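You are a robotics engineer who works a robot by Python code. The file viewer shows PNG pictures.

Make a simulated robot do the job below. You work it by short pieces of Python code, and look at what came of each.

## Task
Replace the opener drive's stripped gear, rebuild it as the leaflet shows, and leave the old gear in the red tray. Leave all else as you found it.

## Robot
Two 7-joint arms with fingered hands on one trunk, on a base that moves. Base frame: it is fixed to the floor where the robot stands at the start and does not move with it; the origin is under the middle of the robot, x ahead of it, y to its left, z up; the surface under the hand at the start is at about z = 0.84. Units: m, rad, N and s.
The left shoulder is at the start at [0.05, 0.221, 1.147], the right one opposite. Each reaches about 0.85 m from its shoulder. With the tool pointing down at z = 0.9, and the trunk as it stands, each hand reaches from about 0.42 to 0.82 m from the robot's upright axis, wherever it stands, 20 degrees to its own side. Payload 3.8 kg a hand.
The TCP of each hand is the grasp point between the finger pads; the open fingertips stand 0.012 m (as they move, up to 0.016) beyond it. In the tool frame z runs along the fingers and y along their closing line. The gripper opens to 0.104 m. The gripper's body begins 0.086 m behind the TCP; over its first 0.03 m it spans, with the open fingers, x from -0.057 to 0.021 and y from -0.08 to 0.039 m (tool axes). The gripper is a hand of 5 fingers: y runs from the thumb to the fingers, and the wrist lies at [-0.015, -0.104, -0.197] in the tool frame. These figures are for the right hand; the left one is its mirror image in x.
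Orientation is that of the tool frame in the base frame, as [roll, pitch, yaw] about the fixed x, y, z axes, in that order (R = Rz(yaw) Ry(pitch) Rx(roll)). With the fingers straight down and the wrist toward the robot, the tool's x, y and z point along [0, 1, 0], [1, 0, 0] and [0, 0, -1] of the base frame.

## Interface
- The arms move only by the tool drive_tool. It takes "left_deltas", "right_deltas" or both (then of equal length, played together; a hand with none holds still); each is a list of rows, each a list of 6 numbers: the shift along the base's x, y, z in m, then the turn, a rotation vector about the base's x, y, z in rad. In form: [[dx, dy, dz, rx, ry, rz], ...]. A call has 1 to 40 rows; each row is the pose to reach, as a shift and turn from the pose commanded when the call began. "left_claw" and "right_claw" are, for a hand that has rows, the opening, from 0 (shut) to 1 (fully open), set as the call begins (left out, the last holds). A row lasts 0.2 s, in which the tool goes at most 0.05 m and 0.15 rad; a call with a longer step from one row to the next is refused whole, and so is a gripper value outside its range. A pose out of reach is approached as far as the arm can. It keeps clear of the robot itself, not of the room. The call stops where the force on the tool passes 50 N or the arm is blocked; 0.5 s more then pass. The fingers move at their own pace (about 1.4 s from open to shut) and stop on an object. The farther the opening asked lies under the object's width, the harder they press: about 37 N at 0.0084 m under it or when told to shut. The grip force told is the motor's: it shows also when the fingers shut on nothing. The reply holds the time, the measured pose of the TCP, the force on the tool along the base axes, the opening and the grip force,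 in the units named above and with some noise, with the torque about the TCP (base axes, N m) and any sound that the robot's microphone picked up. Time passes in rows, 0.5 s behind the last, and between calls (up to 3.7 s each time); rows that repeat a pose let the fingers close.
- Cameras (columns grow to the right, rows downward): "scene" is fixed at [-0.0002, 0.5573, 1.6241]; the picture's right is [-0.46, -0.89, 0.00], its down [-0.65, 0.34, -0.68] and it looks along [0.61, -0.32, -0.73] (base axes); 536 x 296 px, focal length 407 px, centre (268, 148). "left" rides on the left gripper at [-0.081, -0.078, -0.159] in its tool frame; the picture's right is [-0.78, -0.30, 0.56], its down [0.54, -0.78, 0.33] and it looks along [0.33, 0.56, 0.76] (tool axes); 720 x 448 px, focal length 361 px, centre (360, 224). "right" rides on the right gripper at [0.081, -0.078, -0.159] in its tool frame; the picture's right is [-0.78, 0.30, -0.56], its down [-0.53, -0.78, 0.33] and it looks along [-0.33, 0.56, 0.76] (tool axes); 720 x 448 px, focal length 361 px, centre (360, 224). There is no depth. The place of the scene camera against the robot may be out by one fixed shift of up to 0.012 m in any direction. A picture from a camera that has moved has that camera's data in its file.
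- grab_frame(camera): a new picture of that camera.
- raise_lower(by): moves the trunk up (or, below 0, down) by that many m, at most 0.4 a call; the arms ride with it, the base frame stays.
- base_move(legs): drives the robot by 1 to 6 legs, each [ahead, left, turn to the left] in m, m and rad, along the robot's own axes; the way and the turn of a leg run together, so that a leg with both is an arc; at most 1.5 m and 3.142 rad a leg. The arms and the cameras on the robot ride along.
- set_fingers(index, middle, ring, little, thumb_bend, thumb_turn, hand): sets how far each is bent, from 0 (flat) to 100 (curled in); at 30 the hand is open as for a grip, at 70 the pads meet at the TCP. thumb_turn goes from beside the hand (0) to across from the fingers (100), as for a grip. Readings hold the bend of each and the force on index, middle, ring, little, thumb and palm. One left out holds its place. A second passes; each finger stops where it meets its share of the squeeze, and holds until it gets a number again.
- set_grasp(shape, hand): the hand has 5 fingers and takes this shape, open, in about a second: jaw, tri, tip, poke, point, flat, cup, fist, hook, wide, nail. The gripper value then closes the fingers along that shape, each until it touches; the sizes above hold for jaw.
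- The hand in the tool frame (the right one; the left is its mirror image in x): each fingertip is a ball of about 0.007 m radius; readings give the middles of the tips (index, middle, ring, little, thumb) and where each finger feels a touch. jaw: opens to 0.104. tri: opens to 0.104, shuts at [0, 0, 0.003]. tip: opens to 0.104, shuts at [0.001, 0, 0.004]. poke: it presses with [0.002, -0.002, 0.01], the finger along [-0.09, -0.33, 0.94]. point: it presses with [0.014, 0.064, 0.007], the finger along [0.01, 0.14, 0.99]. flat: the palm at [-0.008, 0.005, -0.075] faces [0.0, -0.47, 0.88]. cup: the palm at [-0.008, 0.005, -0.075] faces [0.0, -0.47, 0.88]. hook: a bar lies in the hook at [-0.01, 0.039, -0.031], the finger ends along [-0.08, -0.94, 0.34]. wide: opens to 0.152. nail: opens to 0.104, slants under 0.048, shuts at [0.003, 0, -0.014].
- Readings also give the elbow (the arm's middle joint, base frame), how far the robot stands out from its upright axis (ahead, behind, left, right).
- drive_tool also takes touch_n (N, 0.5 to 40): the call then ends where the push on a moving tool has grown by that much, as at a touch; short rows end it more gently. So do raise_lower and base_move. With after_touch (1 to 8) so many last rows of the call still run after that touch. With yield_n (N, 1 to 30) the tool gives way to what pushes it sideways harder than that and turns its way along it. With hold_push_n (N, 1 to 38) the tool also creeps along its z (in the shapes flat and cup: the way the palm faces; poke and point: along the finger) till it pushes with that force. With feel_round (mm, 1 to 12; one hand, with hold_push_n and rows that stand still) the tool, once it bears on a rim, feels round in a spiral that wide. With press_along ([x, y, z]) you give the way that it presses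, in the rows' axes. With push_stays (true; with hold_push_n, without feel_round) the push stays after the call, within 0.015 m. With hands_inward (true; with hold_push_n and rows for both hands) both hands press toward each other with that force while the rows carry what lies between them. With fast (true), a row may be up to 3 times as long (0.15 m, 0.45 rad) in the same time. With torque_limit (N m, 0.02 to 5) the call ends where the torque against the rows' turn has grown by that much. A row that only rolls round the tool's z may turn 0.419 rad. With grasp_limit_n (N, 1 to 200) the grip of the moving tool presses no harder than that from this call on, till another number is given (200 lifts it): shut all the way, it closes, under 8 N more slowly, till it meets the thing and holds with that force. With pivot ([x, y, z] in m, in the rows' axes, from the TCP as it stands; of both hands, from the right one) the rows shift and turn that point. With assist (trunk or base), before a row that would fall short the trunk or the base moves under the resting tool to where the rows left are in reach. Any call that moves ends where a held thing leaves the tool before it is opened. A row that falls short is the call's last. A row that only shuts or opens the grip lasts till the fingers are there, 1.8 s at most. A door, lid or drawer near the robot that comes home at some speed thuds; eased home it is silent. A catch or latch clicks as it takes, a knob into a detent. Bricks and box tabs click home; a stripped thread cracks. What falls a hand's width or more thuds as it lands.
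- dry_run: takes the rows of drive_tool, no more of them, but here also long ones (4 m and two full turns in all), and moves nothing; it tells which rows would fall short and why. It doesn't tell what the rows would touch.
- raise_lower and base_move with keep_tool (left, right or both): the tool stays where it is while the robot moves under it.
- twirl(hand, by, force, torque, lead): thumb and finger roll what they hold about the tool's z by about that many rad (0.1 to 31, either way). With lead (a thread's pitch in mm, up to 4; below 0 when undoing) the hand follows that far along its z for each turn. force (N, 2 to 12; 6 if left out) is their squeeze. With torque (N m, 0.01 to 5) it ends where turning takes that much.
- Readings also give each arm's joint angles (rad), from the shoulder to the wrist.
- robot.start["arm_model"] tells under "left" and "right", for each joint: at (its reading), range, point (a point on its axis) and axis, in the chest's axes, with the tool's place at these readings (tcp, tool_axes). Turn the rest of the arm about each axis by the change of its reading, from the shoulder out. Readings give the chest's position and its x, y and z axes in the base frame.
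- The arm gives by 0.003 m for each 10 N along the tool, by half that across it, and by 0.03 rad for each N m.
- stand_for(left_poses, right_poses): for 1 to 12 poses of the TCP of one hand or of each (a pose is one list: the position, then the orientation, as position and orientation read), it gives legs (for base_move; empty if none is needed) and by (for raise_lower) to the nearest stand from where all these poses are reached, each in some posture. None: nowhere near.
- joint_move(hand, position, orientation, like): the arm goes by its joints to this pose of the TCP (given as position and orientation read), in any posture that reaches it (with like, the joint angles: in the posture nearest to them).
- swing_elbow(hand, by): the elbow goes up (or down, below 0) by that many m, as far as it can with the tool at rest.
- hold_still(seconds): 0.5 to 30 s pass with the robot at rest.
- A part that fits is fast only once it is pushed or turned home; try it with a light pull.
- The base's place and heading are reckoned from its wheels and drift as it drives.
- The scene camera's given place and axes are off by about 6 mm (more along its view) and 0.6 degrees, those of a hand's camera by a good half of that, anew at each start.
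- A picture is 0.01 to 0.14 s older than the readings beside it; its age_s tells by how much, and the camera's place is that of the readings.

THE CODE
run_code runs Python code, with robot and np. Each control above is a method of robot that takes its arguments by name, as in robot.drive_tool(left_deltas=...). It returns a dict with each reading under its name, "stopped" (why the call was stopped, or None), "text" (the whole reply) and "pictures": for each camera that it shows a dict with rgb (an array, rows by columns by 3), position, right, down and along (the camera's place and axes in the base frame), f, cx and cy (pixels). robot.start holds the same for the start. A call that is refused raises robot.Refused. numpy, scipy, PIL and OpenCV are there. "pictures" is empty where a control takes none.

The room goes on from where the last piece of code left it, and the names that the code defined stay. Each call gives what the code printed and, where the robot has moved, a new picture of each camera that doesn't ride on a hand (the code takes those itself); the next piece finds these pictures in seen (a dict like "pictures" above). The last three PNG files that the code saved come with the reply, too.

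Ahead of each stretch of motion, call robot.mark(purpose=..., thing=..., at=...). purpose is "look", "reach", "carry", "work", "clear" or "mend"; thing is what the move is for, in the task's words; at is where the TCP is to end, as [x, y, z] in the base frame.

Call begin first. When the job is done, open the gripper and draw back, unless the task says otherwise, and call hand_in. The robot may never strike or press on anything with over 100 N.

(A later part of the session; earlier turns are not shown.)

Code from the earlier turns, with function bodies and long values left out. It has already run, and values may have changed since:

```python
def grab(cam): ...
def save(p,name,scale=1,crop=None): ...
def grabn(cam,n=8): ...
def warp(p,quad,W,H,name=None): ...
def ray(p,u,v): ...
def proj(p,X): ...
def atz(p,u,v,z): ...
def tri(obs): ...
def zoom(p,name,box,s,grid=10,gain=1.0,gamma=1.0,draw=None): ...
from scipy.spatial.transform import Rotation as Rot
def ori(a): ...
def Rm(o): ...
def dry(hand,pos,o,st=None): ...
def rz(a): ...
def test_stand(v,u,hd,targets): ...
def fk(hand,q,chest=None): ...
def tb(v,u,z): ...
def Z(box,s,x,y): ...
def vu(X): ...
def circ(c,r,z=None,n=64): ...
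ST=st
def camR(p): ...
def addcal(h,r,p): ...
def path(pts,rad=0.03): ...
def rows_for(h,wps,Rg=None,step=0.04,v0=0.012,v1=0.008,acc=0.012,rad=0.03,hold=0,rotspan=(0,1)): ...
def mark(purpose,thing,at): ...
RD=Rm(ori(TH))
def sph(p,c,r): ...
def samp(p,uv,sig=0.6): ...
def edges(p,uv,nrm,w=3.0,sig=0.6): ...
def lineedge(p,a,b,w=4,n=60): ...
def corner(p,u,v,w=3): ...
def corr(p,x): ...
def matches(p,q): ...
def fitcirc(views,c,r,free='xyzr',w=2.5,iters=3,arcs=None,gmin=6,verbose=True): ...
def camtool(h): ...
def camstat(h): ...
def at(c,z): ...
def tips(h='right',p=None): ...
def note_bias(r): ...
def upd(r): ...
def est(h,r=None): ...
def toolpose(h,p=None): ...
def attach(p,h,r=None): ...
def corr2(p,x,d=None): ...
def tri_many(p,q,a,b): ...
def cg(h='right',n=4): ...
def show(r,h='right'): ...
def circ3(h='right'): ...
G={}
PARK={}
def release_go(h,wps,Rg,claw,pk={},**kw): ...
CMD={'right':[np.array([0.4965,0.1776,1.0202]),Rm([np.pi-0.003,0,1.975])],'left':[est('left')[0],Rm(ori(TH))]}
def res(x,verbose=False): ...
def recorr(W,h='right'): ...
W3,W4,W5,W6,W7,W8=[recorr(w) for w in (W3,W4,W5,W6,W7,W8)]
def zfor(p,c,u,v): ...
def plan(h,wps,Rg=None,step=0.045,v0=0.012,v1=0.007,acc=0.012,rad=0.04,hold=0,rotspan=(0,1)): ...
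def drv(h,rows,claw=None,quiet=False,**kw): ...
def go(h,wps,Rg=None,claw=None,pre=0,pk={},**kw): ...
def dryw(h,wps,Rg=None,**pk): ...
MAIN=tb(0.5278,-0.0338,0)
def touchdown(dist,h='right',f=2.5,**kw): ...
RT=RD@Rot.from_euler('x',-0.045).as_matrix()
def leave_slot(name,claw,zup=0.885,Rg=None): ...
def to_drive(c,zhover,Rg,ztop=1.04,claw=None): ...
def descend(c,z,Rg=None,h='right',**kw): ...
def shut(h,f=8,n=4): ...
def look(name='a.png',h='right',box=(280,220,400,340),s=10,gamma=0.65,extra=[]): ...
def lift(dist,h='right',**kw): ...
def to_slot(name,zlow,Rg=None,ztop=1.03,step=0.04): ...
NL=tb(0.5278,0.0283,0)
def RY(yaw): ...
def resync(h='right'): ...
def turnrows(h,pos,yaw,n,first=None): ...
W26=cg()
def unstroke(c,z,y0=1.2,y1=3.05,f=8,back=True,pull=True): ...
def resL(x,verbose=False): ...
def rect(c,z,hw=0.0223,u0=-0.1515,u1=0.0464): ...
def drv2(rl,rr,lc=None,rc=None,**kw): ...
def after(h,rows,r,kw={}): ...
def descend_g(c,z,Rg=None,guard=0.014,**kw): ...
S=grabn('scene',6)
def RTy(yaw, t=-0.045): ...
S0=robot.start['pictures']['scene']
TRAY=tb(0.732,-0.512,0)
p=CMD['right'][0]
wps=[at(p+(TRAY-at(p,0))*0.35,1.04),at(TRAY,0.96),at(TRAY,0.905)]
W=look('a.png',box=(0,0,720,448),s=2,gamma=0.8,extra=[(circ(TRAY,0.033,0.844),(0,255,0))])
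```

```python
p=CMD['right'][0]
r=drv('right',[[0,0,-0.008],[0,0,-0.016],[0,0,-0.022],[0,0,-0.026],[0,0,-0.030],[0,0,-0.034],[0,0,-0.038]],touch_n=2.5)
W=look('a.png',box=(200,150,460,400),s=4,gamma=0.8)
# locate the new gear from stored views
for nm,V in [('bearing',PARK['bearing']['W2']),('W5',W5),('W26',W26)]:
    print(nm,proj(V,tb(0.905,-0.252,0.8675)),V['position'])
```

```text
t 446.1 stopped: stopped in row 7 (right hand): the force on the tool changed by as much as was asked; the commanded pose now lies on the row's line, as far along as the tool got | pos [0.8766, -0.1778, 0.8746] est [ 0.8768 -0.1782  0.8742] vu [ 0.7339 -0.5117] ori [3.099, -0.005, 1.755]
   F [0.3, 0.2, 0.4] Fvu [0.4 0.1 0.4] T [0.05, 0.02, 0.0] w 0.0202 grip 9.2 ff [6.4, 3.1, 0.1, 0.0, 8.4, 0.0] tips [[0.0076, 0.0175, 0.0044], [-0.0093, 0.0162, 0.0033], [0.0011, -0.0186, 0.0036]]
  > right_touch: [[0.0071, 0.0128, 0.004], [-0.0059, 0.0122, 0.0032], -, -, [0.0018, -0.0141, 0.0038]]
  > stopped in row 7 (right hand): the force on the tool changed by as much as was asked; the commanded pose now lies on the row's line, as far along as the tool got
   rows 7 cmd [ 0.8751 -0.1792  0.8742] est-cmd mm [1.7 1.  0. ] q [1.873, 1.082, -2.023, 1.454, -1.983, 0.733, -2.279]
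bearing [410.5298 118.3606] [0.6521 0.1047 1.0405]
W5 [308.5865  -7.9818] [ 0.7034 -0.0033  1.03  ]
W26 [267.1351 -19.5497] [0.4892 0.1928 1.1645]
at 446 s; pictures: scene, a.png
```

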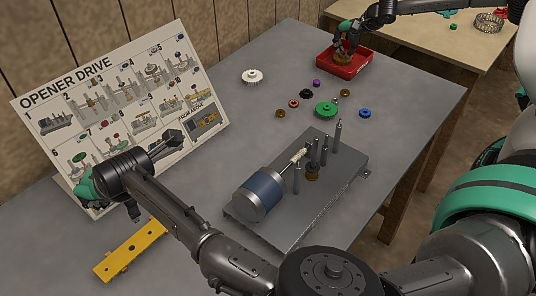

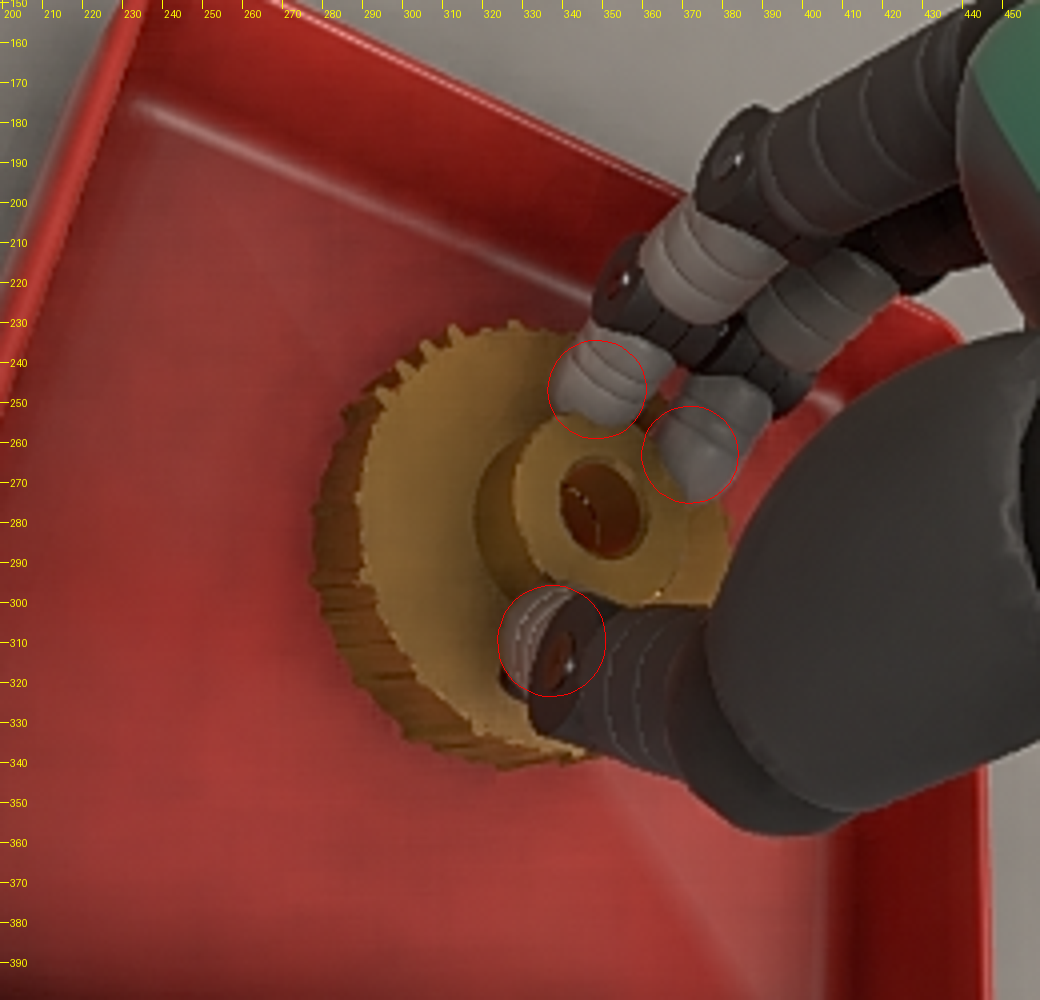

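```python
V=PARK['bearing']['W2']
X=atz(V,409.8,125,0.8675); print(vu(X))
views={}
for k in PARK:
    for kk in ('W','W2'):
        if kk in PARK[k] and k!='bridge':
            uv=proj(PARK[k][kk],X); views[k+kk]=PARK[k][kk]; print(k,kk,uv.round(0))
for k in G:
    for kk in ('W','held'):
        if kk in G[k] and k!='bridge':
            try: print('G',k,kk,proj(G[k][kk],X).round(0))
            except Exception as e: print(k,kk,e)
zoom(V,'a.png',(370,90,450,160),12,gamma=1.5,draw=[(circ(X,0.0136,0.8675),(255,0,0)),(circ(X,0.031,0.856),(0,255,0))])
NEW=at(X,0)
p=CMD['right'][0]
for yaw in [2.3,1.98,1.75,1.5,1.2]:
    print(yaw); dryw('right',[at(p,0.93),at(NEW,0.93),at(NEW,0.868)],RTy(yaw))
for yaw in [1.98,1.75]:
    print(robot.stand_for(right_poses=[list(at(NEW,0.868))+list(Rot.from_matrix(RTy(yaw)).as_euler('xyz'))])['text'][:400])
print(ST['text'])
```

```text
[ 0.8968 -0.2533  0.8675]
cap W [318. -16.]
sprocket W [381.  47.]
sprocket W2 [360.  73.]
bearing W [436. 101.]
bearing W2 [410. 125.]
nutL W [493. 148.]
nutL W2 [467. 162.]
nutR W [349. -73.]
nutR W2 [327. -40.]
red W [430.  27.]
red W2 [405.  52.]
grey W [386. -14.]
grey W2 [367.  15.]
green W [429.  25.]
green W2 [406.  55.]
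blue W [403. -56.]
blue W2 [383. -28.]
G cap W [489. 163.]
G sprocket W [493. 160.]
G bearing W [492. 163.]
G bearing held [468. 177.]
G nutL W [527. 181.]
G nutL held [573. 549.]
G nutR W [278. -34.]
G red W [481. 140.]
G red held [461. 155.]
G grey W [502. 158.]
G grey held [467. 179.]
G green W [497. 128.]
G green held [462. 151.]
G blue W [513. 154.]
G blue held [469. 180.]
G old W [519. 149.]
G old held [459. 182.]
2.3
dry: right hand would fall short: row 9, 10, 11, 12 (row 9: joint 7 at its end (1 is at the shoulder); short by 0.038 m and 0.052 rad; the last pose is in reach with the trunk moved by -0.2 m; with assist the robot looks for a place from which the rows are in reach)
1.98
dry: right hand would fall short: row 9, 10, 11, 12 (row 9: the arm is stretched; short by 0.01 m and 0.0 rad; the last pose is in reach with the trunk moved by -0.15 m; with assist the robot looks for a place from which the rows are in reach)
1.75
dry: right hand would fall short: row 9, 10, 11, 12 (row 9: the arm is stretched; short by 0.012 m and 0.0 rad; the last pose is in reach with the trunk moved by -0.05 m; with assist the robot looks for a place from which the rows are in reach)
1.5
dry: right hand would fall short: row 9, 10, 11, 12 (row 9: the arm is stretched; short by 0.024 m and 0.017 rad; the last pose is in reach with the trunk moved by -0.1 m; with assist the robot looks for a place from which the rows are in reach)
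1.2
dry: right hand would fall short: row 9, 10, 11, 12 (row 9: the arm is stretched; short by 0.043 m and 0.052 rad; the last pose is in reach with the trunk moved by -0.15 m; with assist the robot looks for a place from which the rows are in reach)
legs: [[0.15, 0.0, 0.0]]
by: 0.0
legs: [[0.15, 0.0, 0.0]]
by: 0.0
t: 446.1
left_position: [0.5225, 0.5892, 0.9891]
left_orientation: [3.121, -0.001, 1.978]
left_force: [-0.3, 1.3, 0.5]
left_ft_torque: [-0.04, -0.01, -0.02]
left_width: 0.0599
left_finger_force: 0.1
left_shape: tri
left_bend: [47.0, 47.0, 95.0, 96.0, 47.0, 100.0]
left_finger forces: [0.0, 0.0, 0.0, 0.0, 0.0, 0.1]
left_fingertips: [[-0.0085, 0.0372, 0.0039], [0.009, 0.0368, 0.004], [0.0251, -0.0065, -0.055], [0.0352, -0.008, -0.0619], [-0.0004, -0.0381, 0.0037]]
left_joint angles: [-0.654, 2.065, 0.593, 1.403, 1.847, -0.719, 0.175]
left_elbow: [0.1142, 0.4412, 1.2345]
right_position: [0.8766, -0.1778, 0.8746]
right_orientation: [3.099, -0.005, 1.755]
right_force: [0.3, 0.2, 0.4]
right_ft_torque: [0.05, 0.02, 0.0]
right_width: 0.0202
right_finger_force: 9.2
right_shape: tri
right_bend: [62.0, 64.0, 100.0, 100.0, 62.0, 100.0]
right_finger forces: [6.4, 3.1, 0.1, 0.0, 8.4, 0.0]
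right_fingertips: [[0.0076, 0.0175, 0.0044], [-0.0093, 0.0162, 0.0033], [-0.0256, -0.0043, -0.0656], [-0.0372, -0.0048, -0.0713], [0.0011, -0.0186, 0.0036]]
right_touch: [[0.0071, 0.0128, 0.004], [-0.0059, 0.0122, 0.0032], -, -, [0.0018, -0.0141, 0.0038]]
right_joint angles: [1.873, 1.082, -2.023, 1.454, -1.983, 0.733, -2.279]
right_elbow: [0.518, -0.4045, 1.1584]
right joints allow a turn about the tool's z of: [1.745, -0.349]
trunk travel left (down, up): [-0.225, 0.232]
robot x, y, heading: [0.1381, -0.0638, 0.405]
stands out: [0.684, 0.379, 0.536, 0.534]
chest position: [0.1487, -0.0575, 1.152]
chest axes: [[0.9085, 0.3931, -0.1415], [-0.3971, 0.9178, 0.0], [0.1299, 0.0562, 0.9899]]
stopped in row 7 (right hand): the force on the tool changed by as much as was asked; the commanded pose now lies on the row's line, as far along as the tool got
at 446 s; pictures: scene, a.png
```

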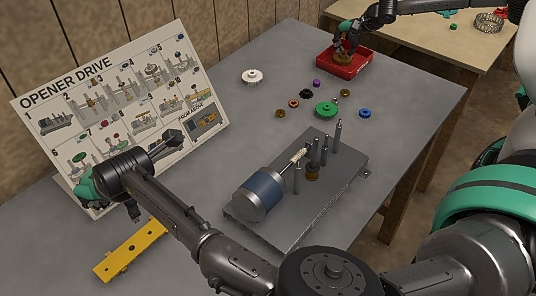

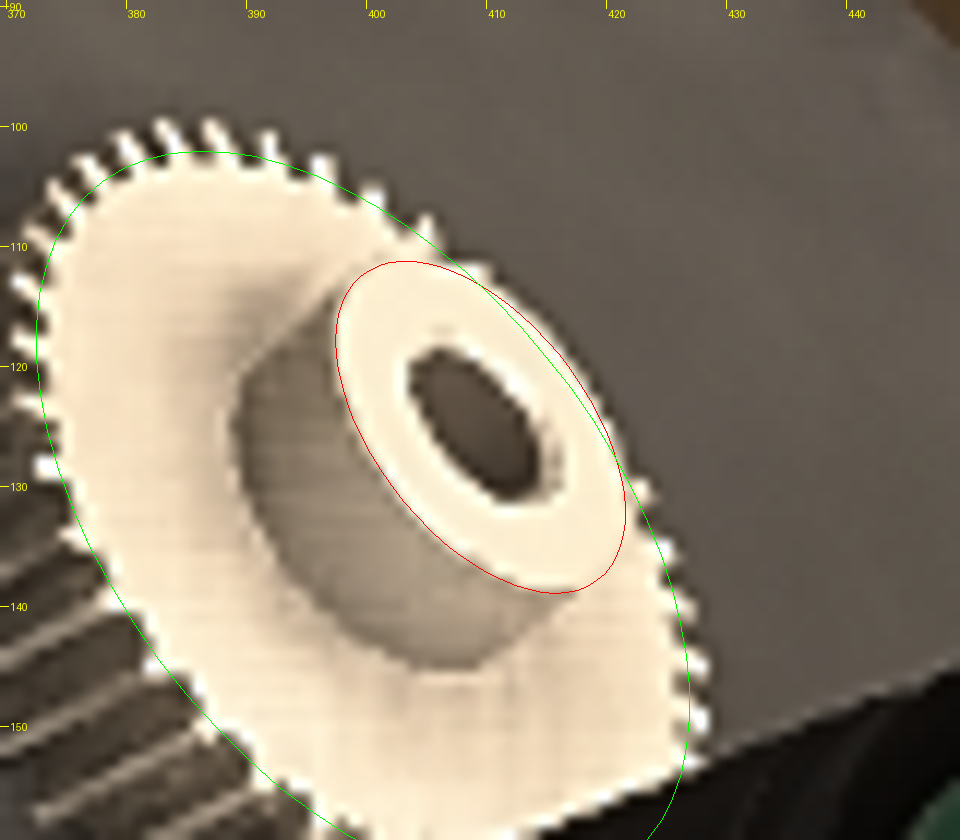

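```python
p=CMD['right'][0]
mark('clear','stripped gear',at(p,0.91))
go('right',[at(p,0.905)],claw=0.37,pre=1,quiet=True,pk=dict(v0=0.008,v1=0.02))
Wt=cg(); save(Wt,'a.png',1.5)
mark('reach','new gear',at(NEW,0.869))
pre=tb(0.865,-0.275,0.995)
wps=[at(p,0.95),pre]
assert dryw('right',wps,RTy(1.78))
go('right',wps,RTy(1.78),pk=dict(step=0.045,rad=0.05,v0=0.025,v1=0.012))
Wn1=cg()
r=upd(robot.raise_lower(by=-0.08,keep_tool='left')); show(r); show(r,'left'); print(r['chest position'],r['chest axes'])
Wn2=look('b.png',box=(0,0,720,448),s=2,gamma=1,extra=[(circ(NEW,0.0136,0.8675),(0,255,0))])
```

```text
t 450.4 stopped: None | pos [0.9043, 0.0943, 0.9942] est [0.9043 0.0943 0.9942] vu [ 0.8674 -0.2726] ori [3.101, 0.001, 1.781]
   F [-0.1, 0.3, -0.4] Fvu [ 0.   0.3 -0.4] T [-0.05, 0.01, 0.0] w 0.0381 grip 0.0 ff [0.0, 0.0, 0.1, 0.0, 0.0, 0.0] tips [[0.0096, 0.0264, 0.0045], [-0.0086, 0.0255, 0.0047], [0.0, -0.0273, 0.0024]]
   rows 9 cmd [0.9031 0.0912 0.995 ] est-cmd mm [ 1.2  3.1 -0.8] q [1.881, 0.232, -1.84, 0.668, -1.735, 1.012, -2.4]
t 452.4 stopped: None | pos [0.9033, 0.0912, 0.9172] est [0.9031 0.0913 0.9172] vu [ 0.865  -0.2749] ori [3.096, 0.0, 1.782]
   F [-0.5, -0.6, -0.7] Fvu [-0.7 -0.4 -0.7] T [-0.03, -0.01, 0.02] w 0.0381 grip 0.1 ff [0.1, 0.0, 0.1, 0.0, 0.1, 0.1] tips [[0.0096, 0.0264, 0.0045], [-0.0086, 0.0255, 0.0047], [0.0, -0.0273, 0.0024]]
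t 452.4 stopped: None | pos [0.5211, 0.5876, 0.9902] est [0.521  0.5879 0.9912] vu [0.7117 0.3327] ori [3.118, 0.0, 1.979]
   F [0.3, -0.8, -0.4] Fvu [-0.  -0.9 -0.4] T [0.01, 0.01, -0.03] w 0.0599 grip 0.1 ff [0.1, 0.0, 0.0, 0.0, 0.1, 0.0] tips [[-0.0085, 0.0372, 0.0039], [0.009, 0.0368, 0.004], [-0.0004, -0.0381, 0.0037]]
[0.175, -0.0458, 1.0668] [[0.8887, 0.3846, -0.2494], [-0.3972, 0.9177, -0.0001], [0.2288, 0.0991, 0.9684]]
at 452 s; pictures: scene, a.png, b.png
```

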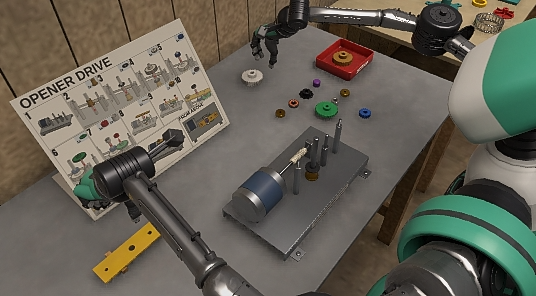

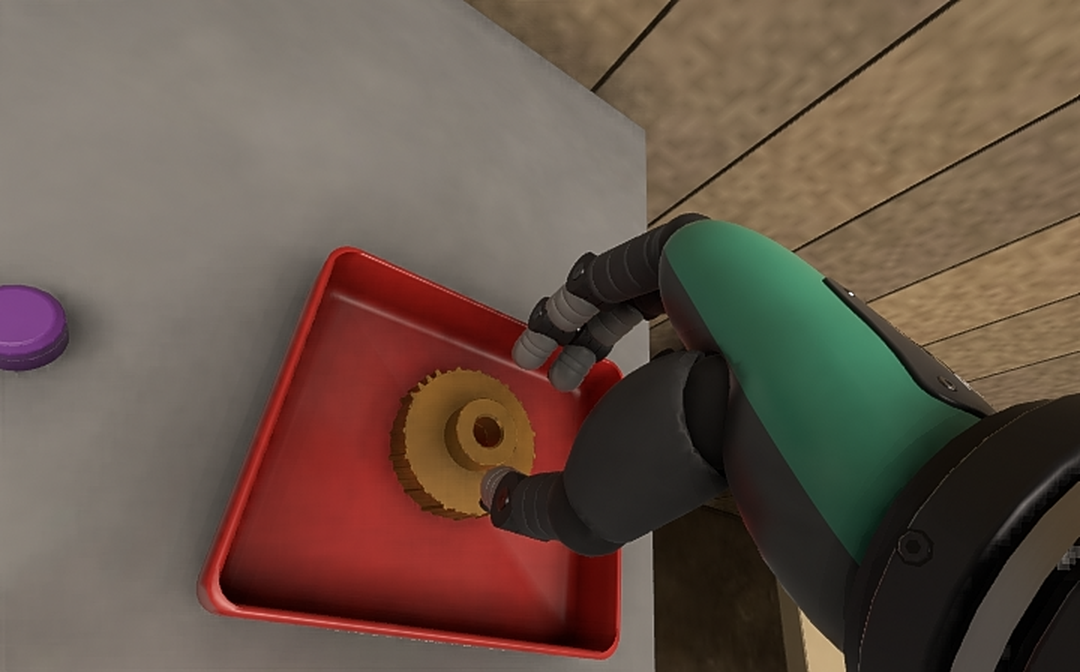

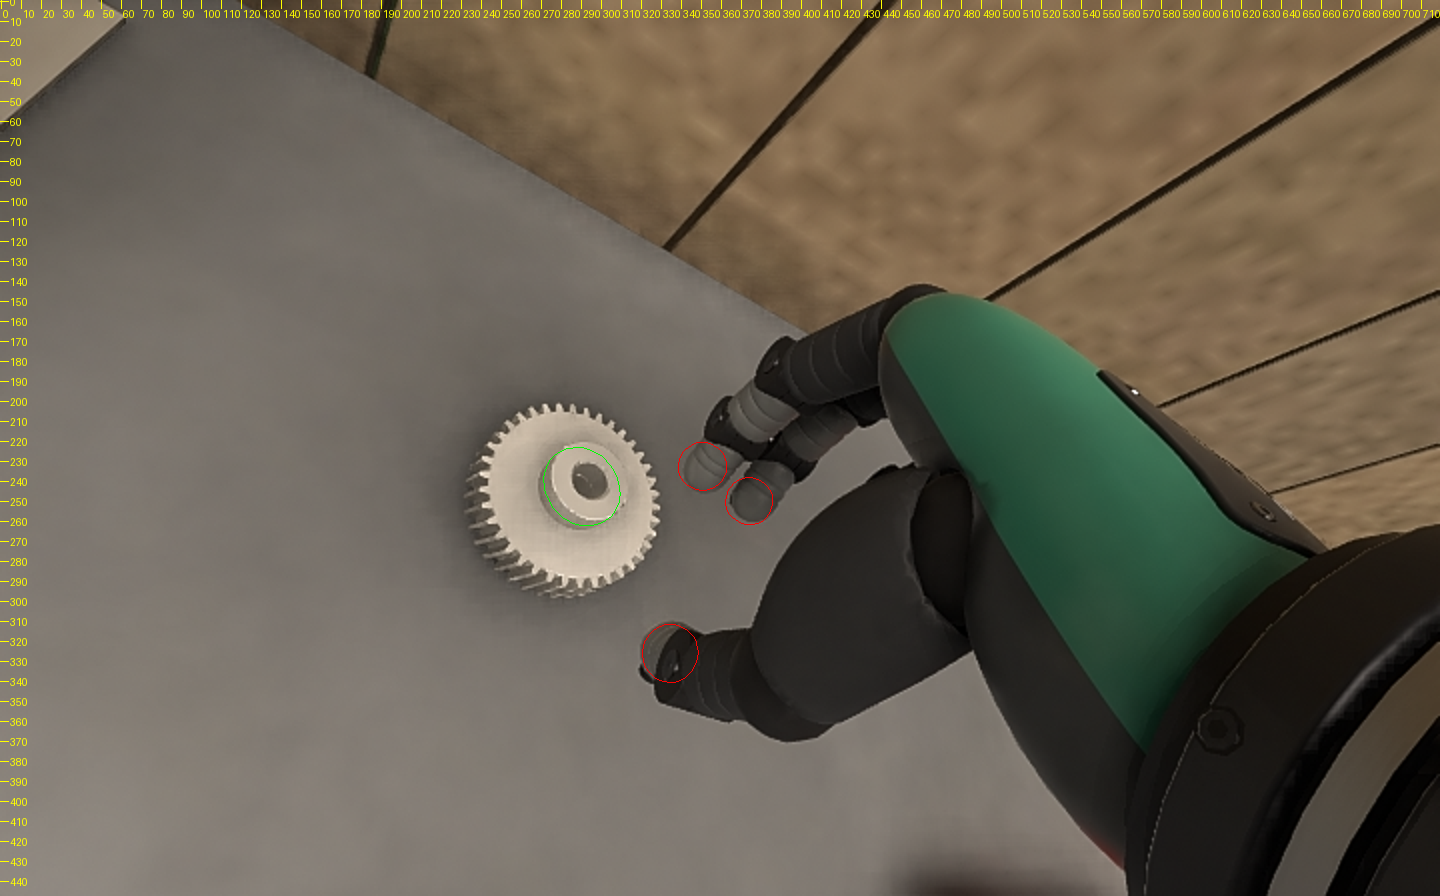

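```python
resync('right'); resync('left')
X,e=tri([(Wn2,294.3,240.3),(V,409.8,125)]); print(X,vu(X),e)
X2=atz(Wn2,294.3,240.3,0.8675); print(vu(X2))
zoom(Wn2,'a.png',(230,195,335,305),9,gamma=1.3,draw=[(circ(X2,0.0136,0.8675),(255,0,0)),(circ(X2,0.0066,0.8675),(255,0,0)),(circ(X2,0.0136,0.856),(0,0,255)),(circ(X2,0.031,0.856),(0,255,0))])
uv=proj(Wn1,X2); print(uv); u0,v0=uv.astype(int)
zoom(Wn1,'b.png',(u0-45,v0-40,u0+35,v0+45),11,gamma=1.3,draw=[(circ(X2,0.0136,0.8675),(255,0,0)),(circ(X2,0.0066,0.8675),(255,0,0)),(circ(X2,0.031,0.856),(0,255,0))])
print(G['old']['p'],vu(G['old']['p']))
```

```text
[0.9278 0.1233 0.8651] [ 0.9005 -0.2553  0.8651] [0.0007, 0.0007]
[ 0.8992 -0.2551  0.8675]
[255.712  274.2756]
[0.4979 0.1788 0.9313] [ 0.528  -0.0337  0.9313]
at 452 s; pictures: a.png, b.png
```

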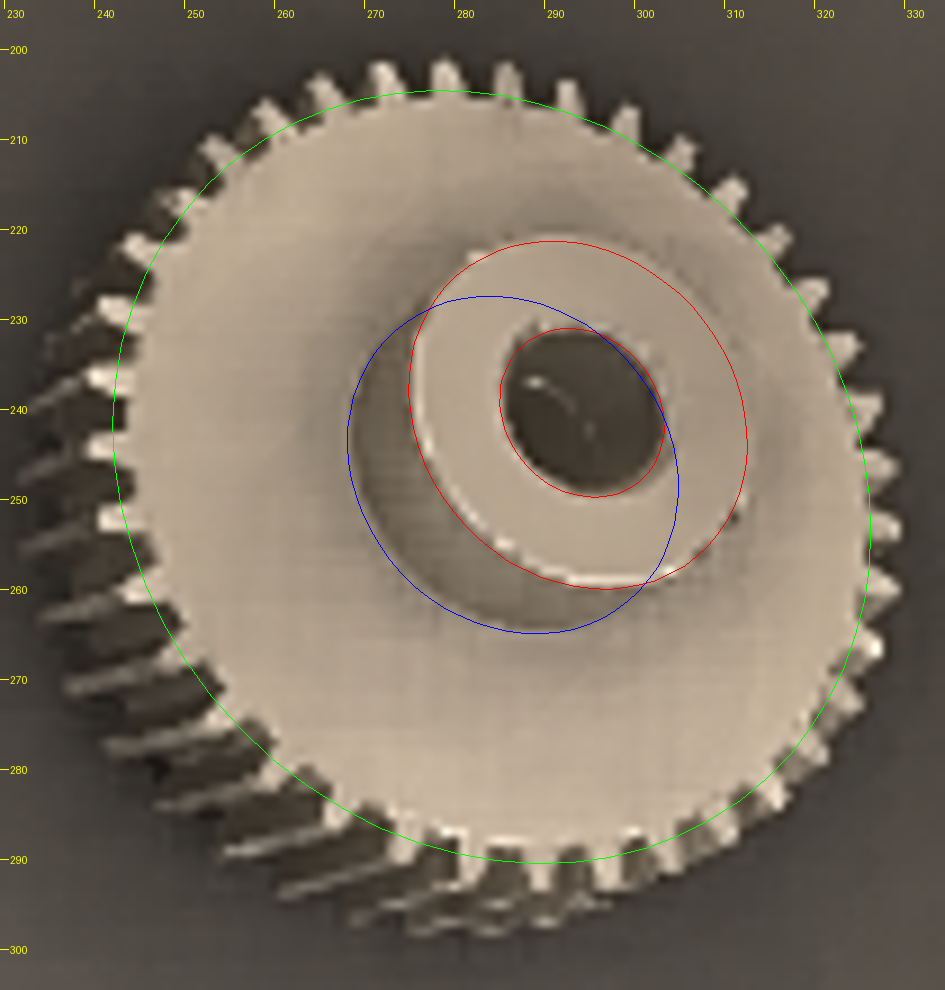

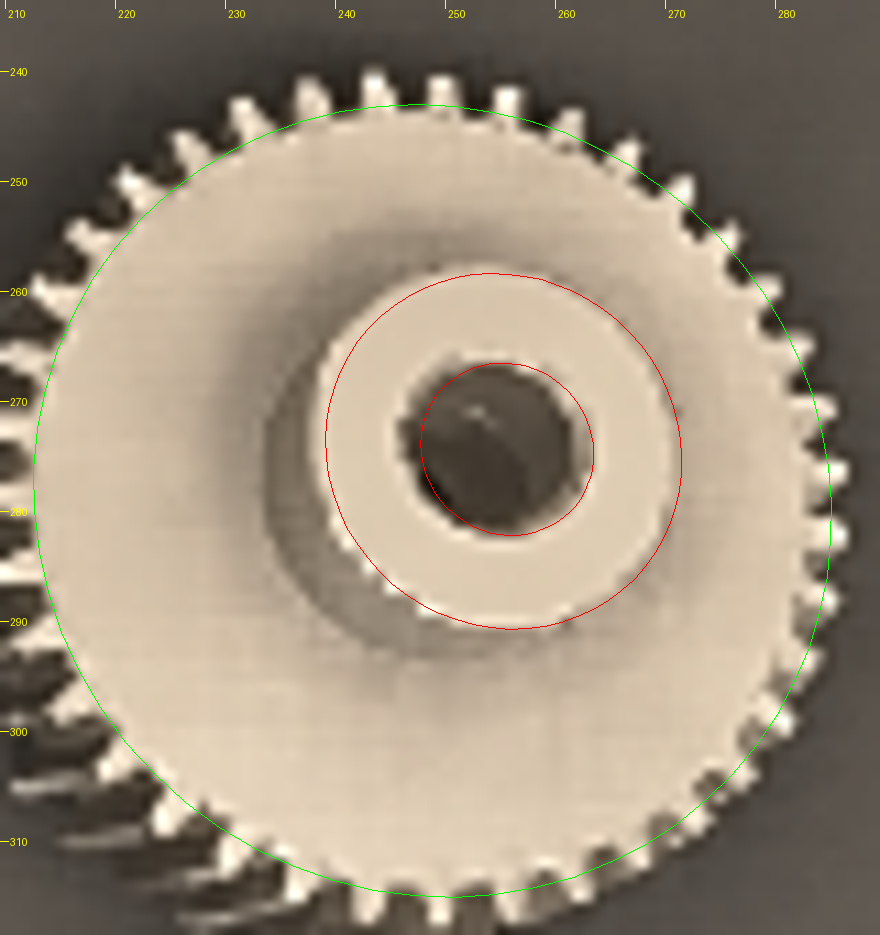

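```python
NEW=tb(0.8995,-0.2551,0)
mark('reach','new gear',at(NEW,0.869))
RN=RTy(1.78)
wps=[at(NEW,0.905),at(NEW,0.885)]
assert dryw('right',wps+[at(NEW,0.866)],RN)
go('right',wps,RN,pk=dict(step=0.02,rad=0.012,v1=0.007))
W=look('a.png',box=(250,200,410,350),s=7,gamma=1,extra=[(circ(NEW,0.0136,0.8672),(0,255,0)),(circ(NEW,0.0066,0.8672),(0,255,0))])
print(circ3(),vu(circ3()[2]))
```

```text
t 453.8 stopped: None | pos [0.9271, 0.1235, 0.8821] est [0.9269 0.1247 0.8821] vu [ 0.9002 -0.2536] ori [3.099, 0.002, 1.783]
   F [0.4, -0.5, 0.3] Fvu [ 0.2 -0.6  0.3] T [-0.02, -0.01, 0.01] w 0.0381 grip 0.0 ff [0.0, 0.0, 0.0, 0.0, 0.1, 0.0] tips [[0.0096, 0.0264, 0.0045], [-0.0086, 0.0255, 0.0047], [0.0, -0.0273, 0.0024]]
   rows 5 cmd [0.9268 0.1231 0.885 ] est-cmd mm [ 0.   1.6 -2.9] q [1.895, 0.178, -1.7, 0.611, -1.885, 1.023, -2.388]
(array([0.0018, 0.0001]), np.float64(0.020447804060672564), array([0.9267, 0.1265, 0.8782])) [ 0.9008 -0.2519  0.8782]
at 454 s; pictures: scene, a.png
```

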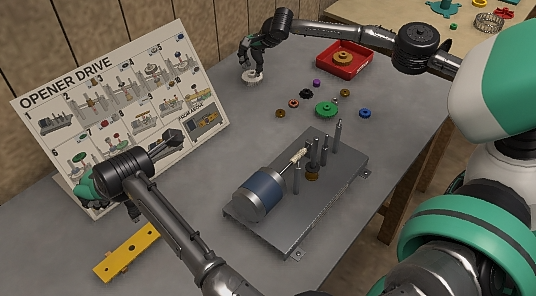

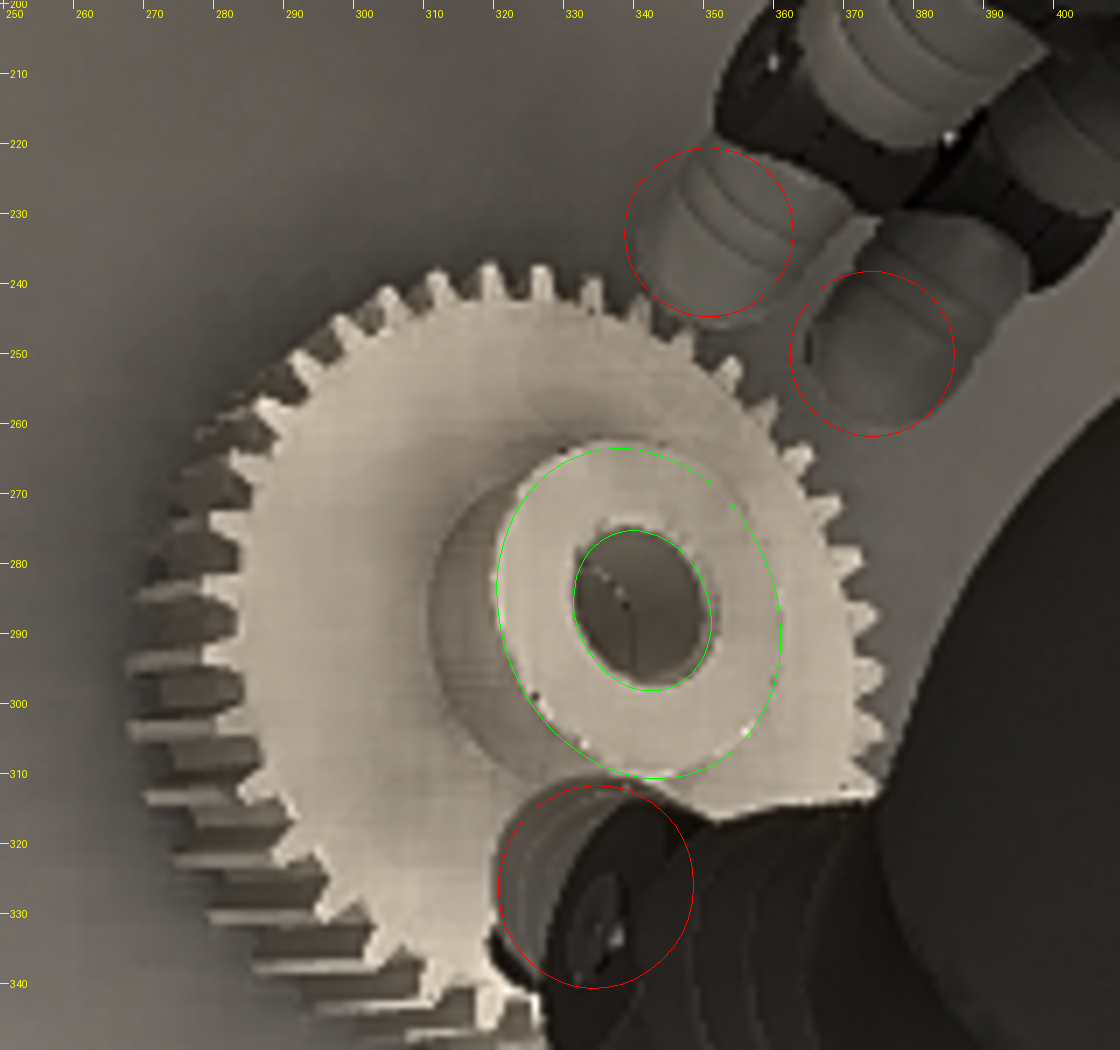

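```python
e=est('right')[0]; d=at(NEW,0.8692)-e; d[:2]*=0.8; print(d)
r=drv('right',[d*0.4,d*0.75,d],touch_n=4)
r=shut('right',10,4)
W=look('a.png',box=(250,200,410,350),s=7,gamma=1,extra=[(circ(NEW,0.0136,0.8672),(0,255,0)),(circ(NEW,0.0066,0.8672),(0,255,0))])
G['new']={'p':est('right')[0],'W':W}
```

```text
[-0.     -0.0013 -0.0129]
t 454.7 stopped: None | pos [0.9262, 0.1211, 0.8703] est [0.927  0.122  0.8704] vu [ 0.8992 -0.2561] ori [3.099, 0.002, 1.783]
   F [-0.7, -1.0, 0.7] Fvu [-1.  -0.6  0.7] T [-0.02, -0.01, -0.01] w 0.0381 grip 0.1 ff [0.0, 0.1, 0.0, 0.0, 0.0, 0.0] tips [[0.0096, 0.0264, 0.0045], [-0.0086, 0.0255, 0.0047], [0.0, -0.0273, 0.0024]]
   rows 3 cmd [0.9268 0.1218 0.8721] est-cmd mm [ 0.2  0.2 -1.7] q [1.88, 0.192, -1.71, 0.632, -1.897, 1.004, -2.367]
t 456.6 stopped: None | pos [0.9261, 0.1215, 0.8706] est [0.9267 0.1221 0.8707] vu [ 0.899  -0.2559] ori [3.099, 0.0, 1.783]
   F [-0.1, -0.2, -0.1] Fvu [-0.2 -0.1 -0.1] T [0.0, -0.04, -0.01] w 0.0199 grip 7.0 ff [4.4, 2.1, 0.0, 0.0, 7.1, 0.0] tips [[0.0089, 0.0157, 0.0045], [-0.0084, 0.016, 0.0039], [-0.0002, -0.0204, 0.0019]]
  > left_mean force: [0.03, 0.05, -0.26]
  > right_mean force: [-0.08, -0.03, 0.5]
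  > right_touch: [[0.0056, 0.0125, 0.0038], [-0.0074, 0.0118, 0.0046], -, -, [0.0005, -0.0158, 0.0038]]
   rows 4 cmd [0.9268 0.1218 0.8721] est-cmd mm [-0.1  0.3 -1.5] q [1.88, 0.192, -1.709, 0.632, -1.897, 1.004, -2.367]
at 457 s; pictures: scene, a.png
```

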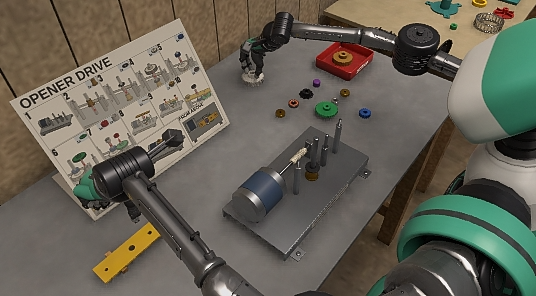

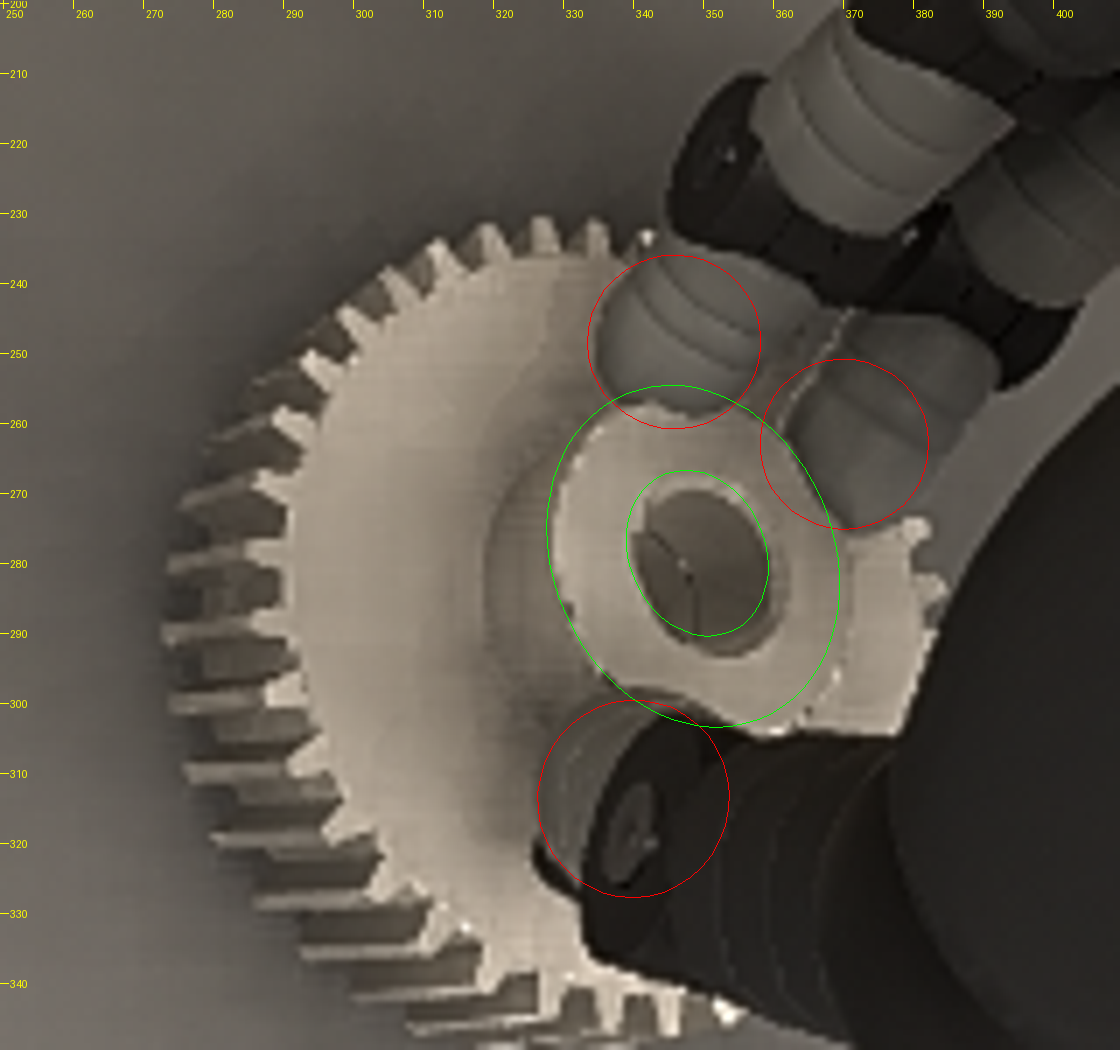

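```python
mark('carry','new gear',at(MAIN,0.933))
r=lift(0.018)
W=look('a.png',box=(250,200,410,350),s=7,gamma=1)
def hole(W,c,r=0.0066,z=None,verbose=True,w=3):
    # bore's rim at given height; returns world centre and tool-frame centre
    par=fitcirc([W],at(c,z),r,free='xyr',w=w,verbose=False); tp,Rt=W['tool']
    q=Rt.T@(par[:3]-tp)
    if verbose: print('hole vu',vu(par[:3]),'r',round(par[3],5),'tool',(q*1000).round(1),'px',proj(W,par[:3]).round(1))
    return par,q
for V_ in (G['new']['W'],W,G['old']['held'],G['old']['W']):
    tp,Rt=V_['tool']; c=atz(V_,350.5,279.5,tp[2]-0.0035); hole(V_,c,z=tp[2]-0.0035,w=4)
```

```text
t 457.7 stopped: None | pos [0.9252, 0.1218, 0.8869] est [0.9261 0.1216 0.8867] vu [ 0.8982 -0.2562] ori [3.099, 0.0, 1.783]
   F [0.3, -0.7, -0.8] Fvu [-0.  -0.8 -0.8] T [-0.02, -0.01, 0.01] w 0.0186 grip 7.3 ff [4.1, 2.4, 0.1, 0.0, 6.8, 0.0] tips [[0.0089, 0.0157, 0.0045], [-0.0084, 0.016, 0.0039], [-0.0002, -0.0204, 0.0019]]
  > right_touch: [[0.0064, 0.0117, 0.0039], [-0.007, 0.0107, 0.0039], -, -, [-0.0003, -0.0137, 0.0029]]
   rows 3 cmd [0.9268 0.1218 0.8901] est-cmd mm [-0.7 -0.2 -3.4] q [1.904, 0.192, -1.7, 0.63, -1.885, 1.03, -2.382]
hole vu [ 0.8983 -0.256   0.8672] r 0.00642 tool [-0.1 -0.8  3.5] px [350.2 281. ]
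hole vu [ 0.8974 -0.256   0.8832] r 0.00651 tool [ 0.  -1.   3.5] px [349.9 281.1]
hole vu [ 0.5274 -0.0347  1.0399] r 0.00643 tool [0.6 1.3 3.6] px [350.2 277. ]
hole vu [ 0.53   -0.0342  0.9278] r 0.0074 tool [-0.5  1.8  3.6] px [352.1 277.1]
at 458 s; pictures: scene, a.png
```

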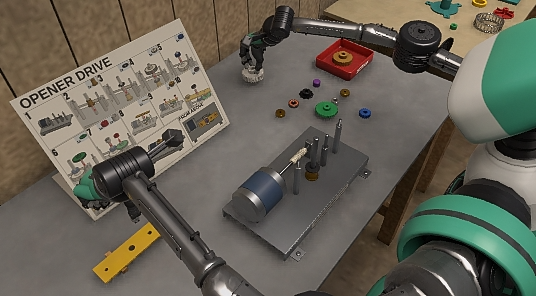

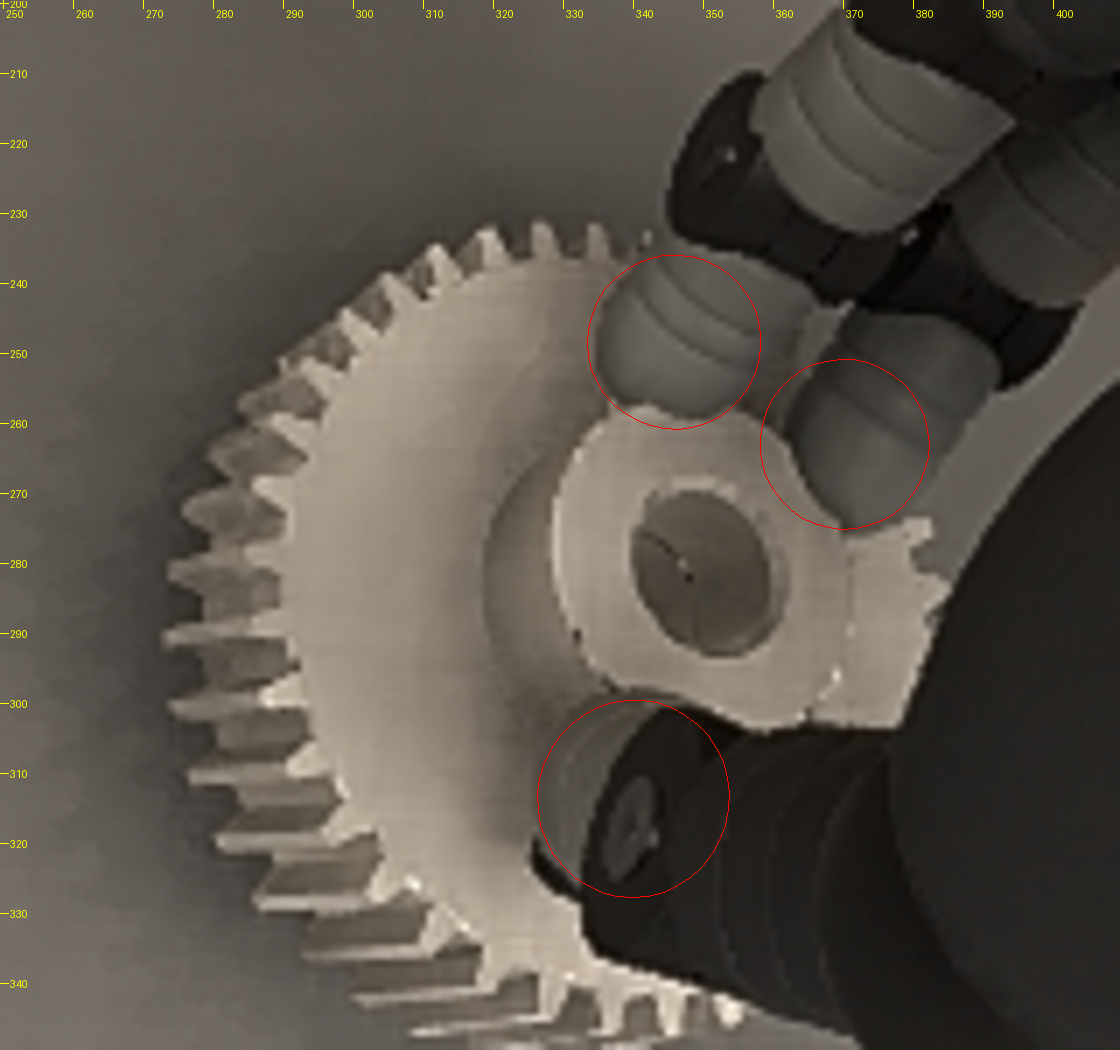

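```python
p=CMD['right'][0]
mid=tb(0.70,-0.16,0.962)
wps=[at(p,0.915),mid]
assert dryw('right',wps,RT)
go('right',wps,RT,pk=dict(step=0.045,rad=0.03,v0=0.015,v1=0.015))
r=upd(robot.raise_lower(by=0.08,keep_tool='left')); show(r); print(r['chest position'],r['chest axes'],r['left_position'])
resync('right'); resync('left')
W=look('a.png',box=(0,0,720,448),s=2,gamma=1)
tp,Rt=W['tool']; hole(W,atz(W,350,281,tp[2]-0.0035),z=tp[2]-0.0035)
```

```text
t 460.2 stopped: None | pos [0.7046, 0.1332, 0.9577] est [0.7049 0.1332 0.9578] vu [ 0.6998 -0.1577] ori [3.1, 0.0, 1.98]
   F [0.4, -0.3, -1.0] Fvu [ 0.2 -0.4 -1. ] T [0.02, -0.02, -0.02] w 0.0185 grip 10.4 ff [6.1, 3.4, 0.0, 0.1, 9.5, 0.1] tips [[0.0087, 0.0149, 0.0041], [-0.0096, 0.0151, 0.0041], [-0.0002, -0.0204, 0.0019]]
  > right_touch: [[0.0062, 0.0121, 0.0044], [-0.0066, 0.0116, 0.003], -, -, [0.0004, -0.0137, 0.0029]]
   rows 8 cmd [0.706  0.1312 0.962 ] est-cmd mm [-1.1  2.  -4.2] q [2.136, 0.565, -1.667, 1.745, -1.943, 1.342, -1.904]
t 462.1 stopped: None | pos [0.7057, 0.1333, 1.0387] est [0.7053 0.1327 1.0381] vu [ 0.7    -0.1583] ori [3.1, -0.003, 1.981]
   F [-1.2, 0.0, -0.8] Fvu [-1.1  0.5 -0.8] T [-0.01, 0.02, 0.0] w 0.0178 grip 9.9 ff [6.2, 3.6, 0.0, 0.0, 9.4, 0.1] tips [[0.0087, 0.0149, 0.0041], [-0.0096, 0.0151, 0.0041], [-0.0002, -0.0204, 0.0019]]
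  > right_touch: [[0.0063, 0.0126, 0.0041], [-0.0067, 0.011, 0.0044], -, -, [-0.0004, -0.0143, 0.0036]]
[0.1471, -0.0579, 1.1538] [[0.9088, 0.3932, -0.1396], [-0.3971, 0.9178, -0.0002], [0.1281, 0.0556, 0.9902]] [0.5223, 0.588, 0.9876]
hole vu [ 0.6993 -0.1582  1.0346] r 0.00641 tool [ 0.1 -0.8  3.5] px [349.9 280.8]
at 462 s; pictures: scene, a.png
```

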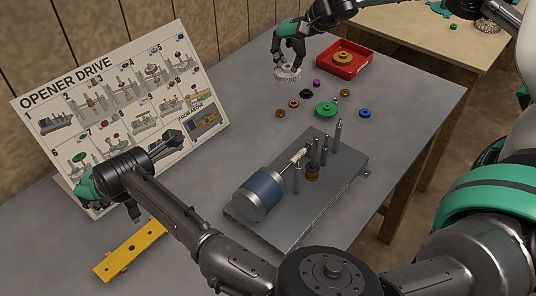

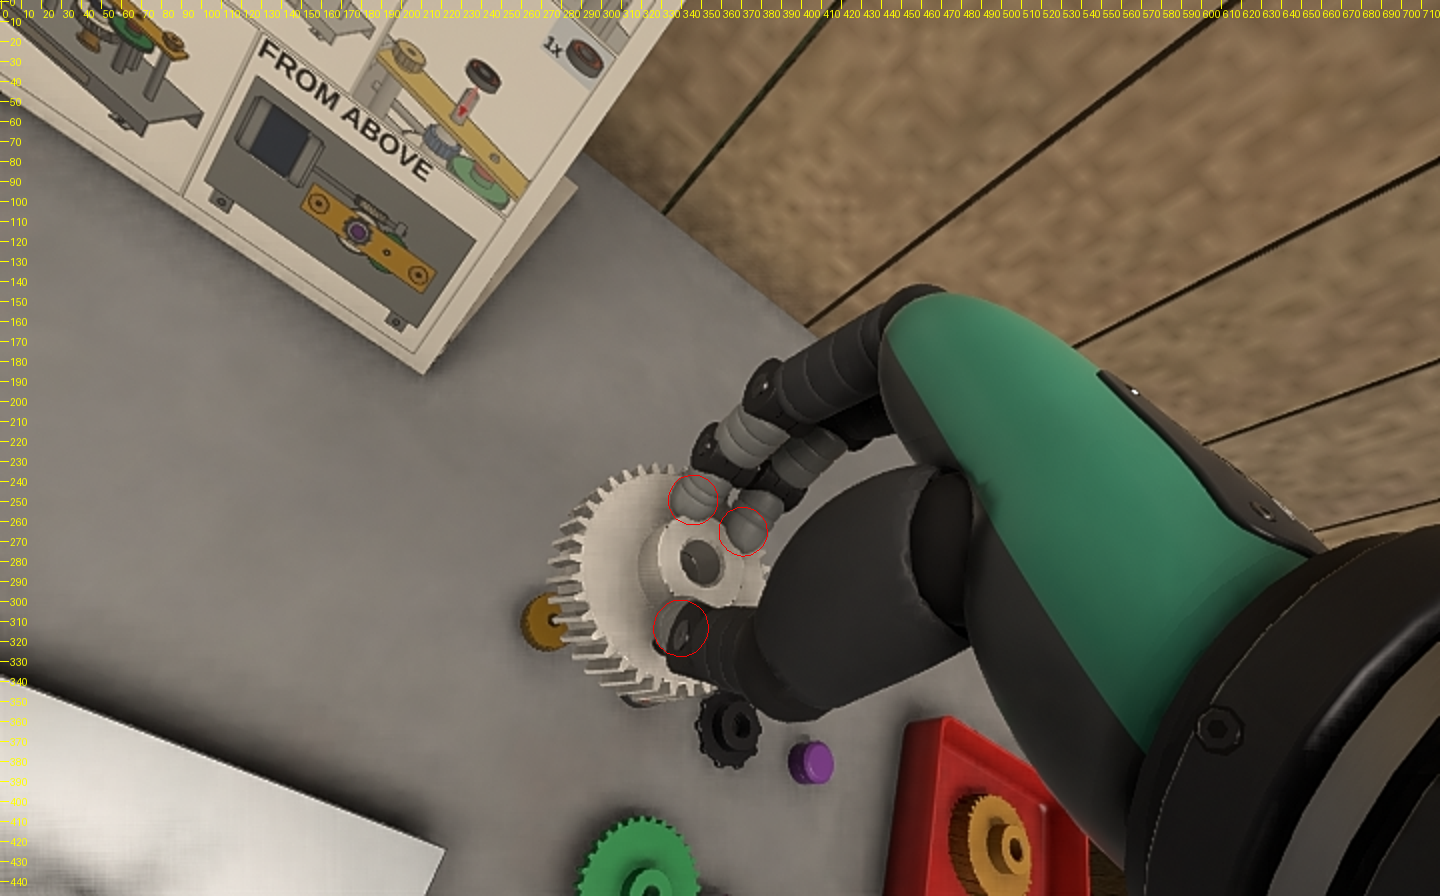

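```python
off=tb(0.0007,-0.0001,0)
tg=at(MAIN+off,1.036)
p=CMD['right'][0]
wps=[at(p+(tg-p)*0.5,1.052),at(tg,1.052),tg]
assert dryw('right',wps,RT)
go('right',wps,RT,pk=dict(step=0.04,rad=0.015,v0=0.015,v1=0.005,hold=1))
def shaftlines(W,c,r,z0,z1):
    d=W['position'][:2]-c[:2]; d/=np.linalg.norm(d); n=np.array([-d[1],d[0],0])
    return [(np.array([at(c,z0)+s*r*n,at(c,z1)+s*r*n]),(0,255,0)) for s in (-1,1)]
W=cg(); tp,Rt=W['tool']; par,q=hole(W,atz(W,350,281,tp[2]-0.0035),z=tp[2]-0.0035)
zoom(W,'a.png',(215,230,385,360),7,gamma=0.7,draw=shaftlines(W,MAIN,0.006,0.905,0.9975)+[(circ(MAIN,0.0165,0.905),(0,255,0)),(circ(MAIN,0.006,0.905),(0,255,0)),(circ(NL,0.003,0.98),(255,0,0)),(circ(NL,0.007,0.96),(255,0,0))])
Wold=G['old']['held']
zoom(Wold,'b.png',(215,230,385,360),7,gamma=0.7,draw=shaftlines(Wold,MAIN,0.006,0.905,0.9975)+[(circ(MAIN,0.0165,0.905),(0,255,0)),(circ(MAIN,0.006,0.905),(0,255,0))])
```

```text
t 464.6 stopped: None | pos [0.4983, 0.1771, 1.0361] est [0.4984 0.1758 1.0369] vu [ 0.5272 -0.0366] ori [3.097, -0.002, 1.982]
   F [0.7, -1.0, -0.1] Fvu [ 0.2 -1.2 -0.1] T [0.01, 0.0, 0.0] w 0.0178 grip 9.7 ff [6.2, 3.6, 0.0, 0.0, 9.3, 0.1] tips [[0.0087, 0.0149, 0.0041], [-0.0096, 0.0151, 0.0041], [-0.0002, -0.0204, 0.0019]]
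  > right_touch: [[0.0066, 0.0117, 0.005], [-0.0073, 0.0106, 0.0038], -, -, [-0.0003, -0.0138, 0.0026]]
   rows 10 cmd [0.4985 0.1788 1.036 ] est-cmd mm [-0.1 -3.   0.9] q [1.944, 0.264, -1.518, 1.969, -2.005, 1.67, -1.47]
hole vu [ 0.5265 -0.0364  1.0334] r 0.00647 tool [ 0.1 -0.9  3.5] px [349.8 280.8]
at 465 s; pictures: scene, a.png, b.png
```

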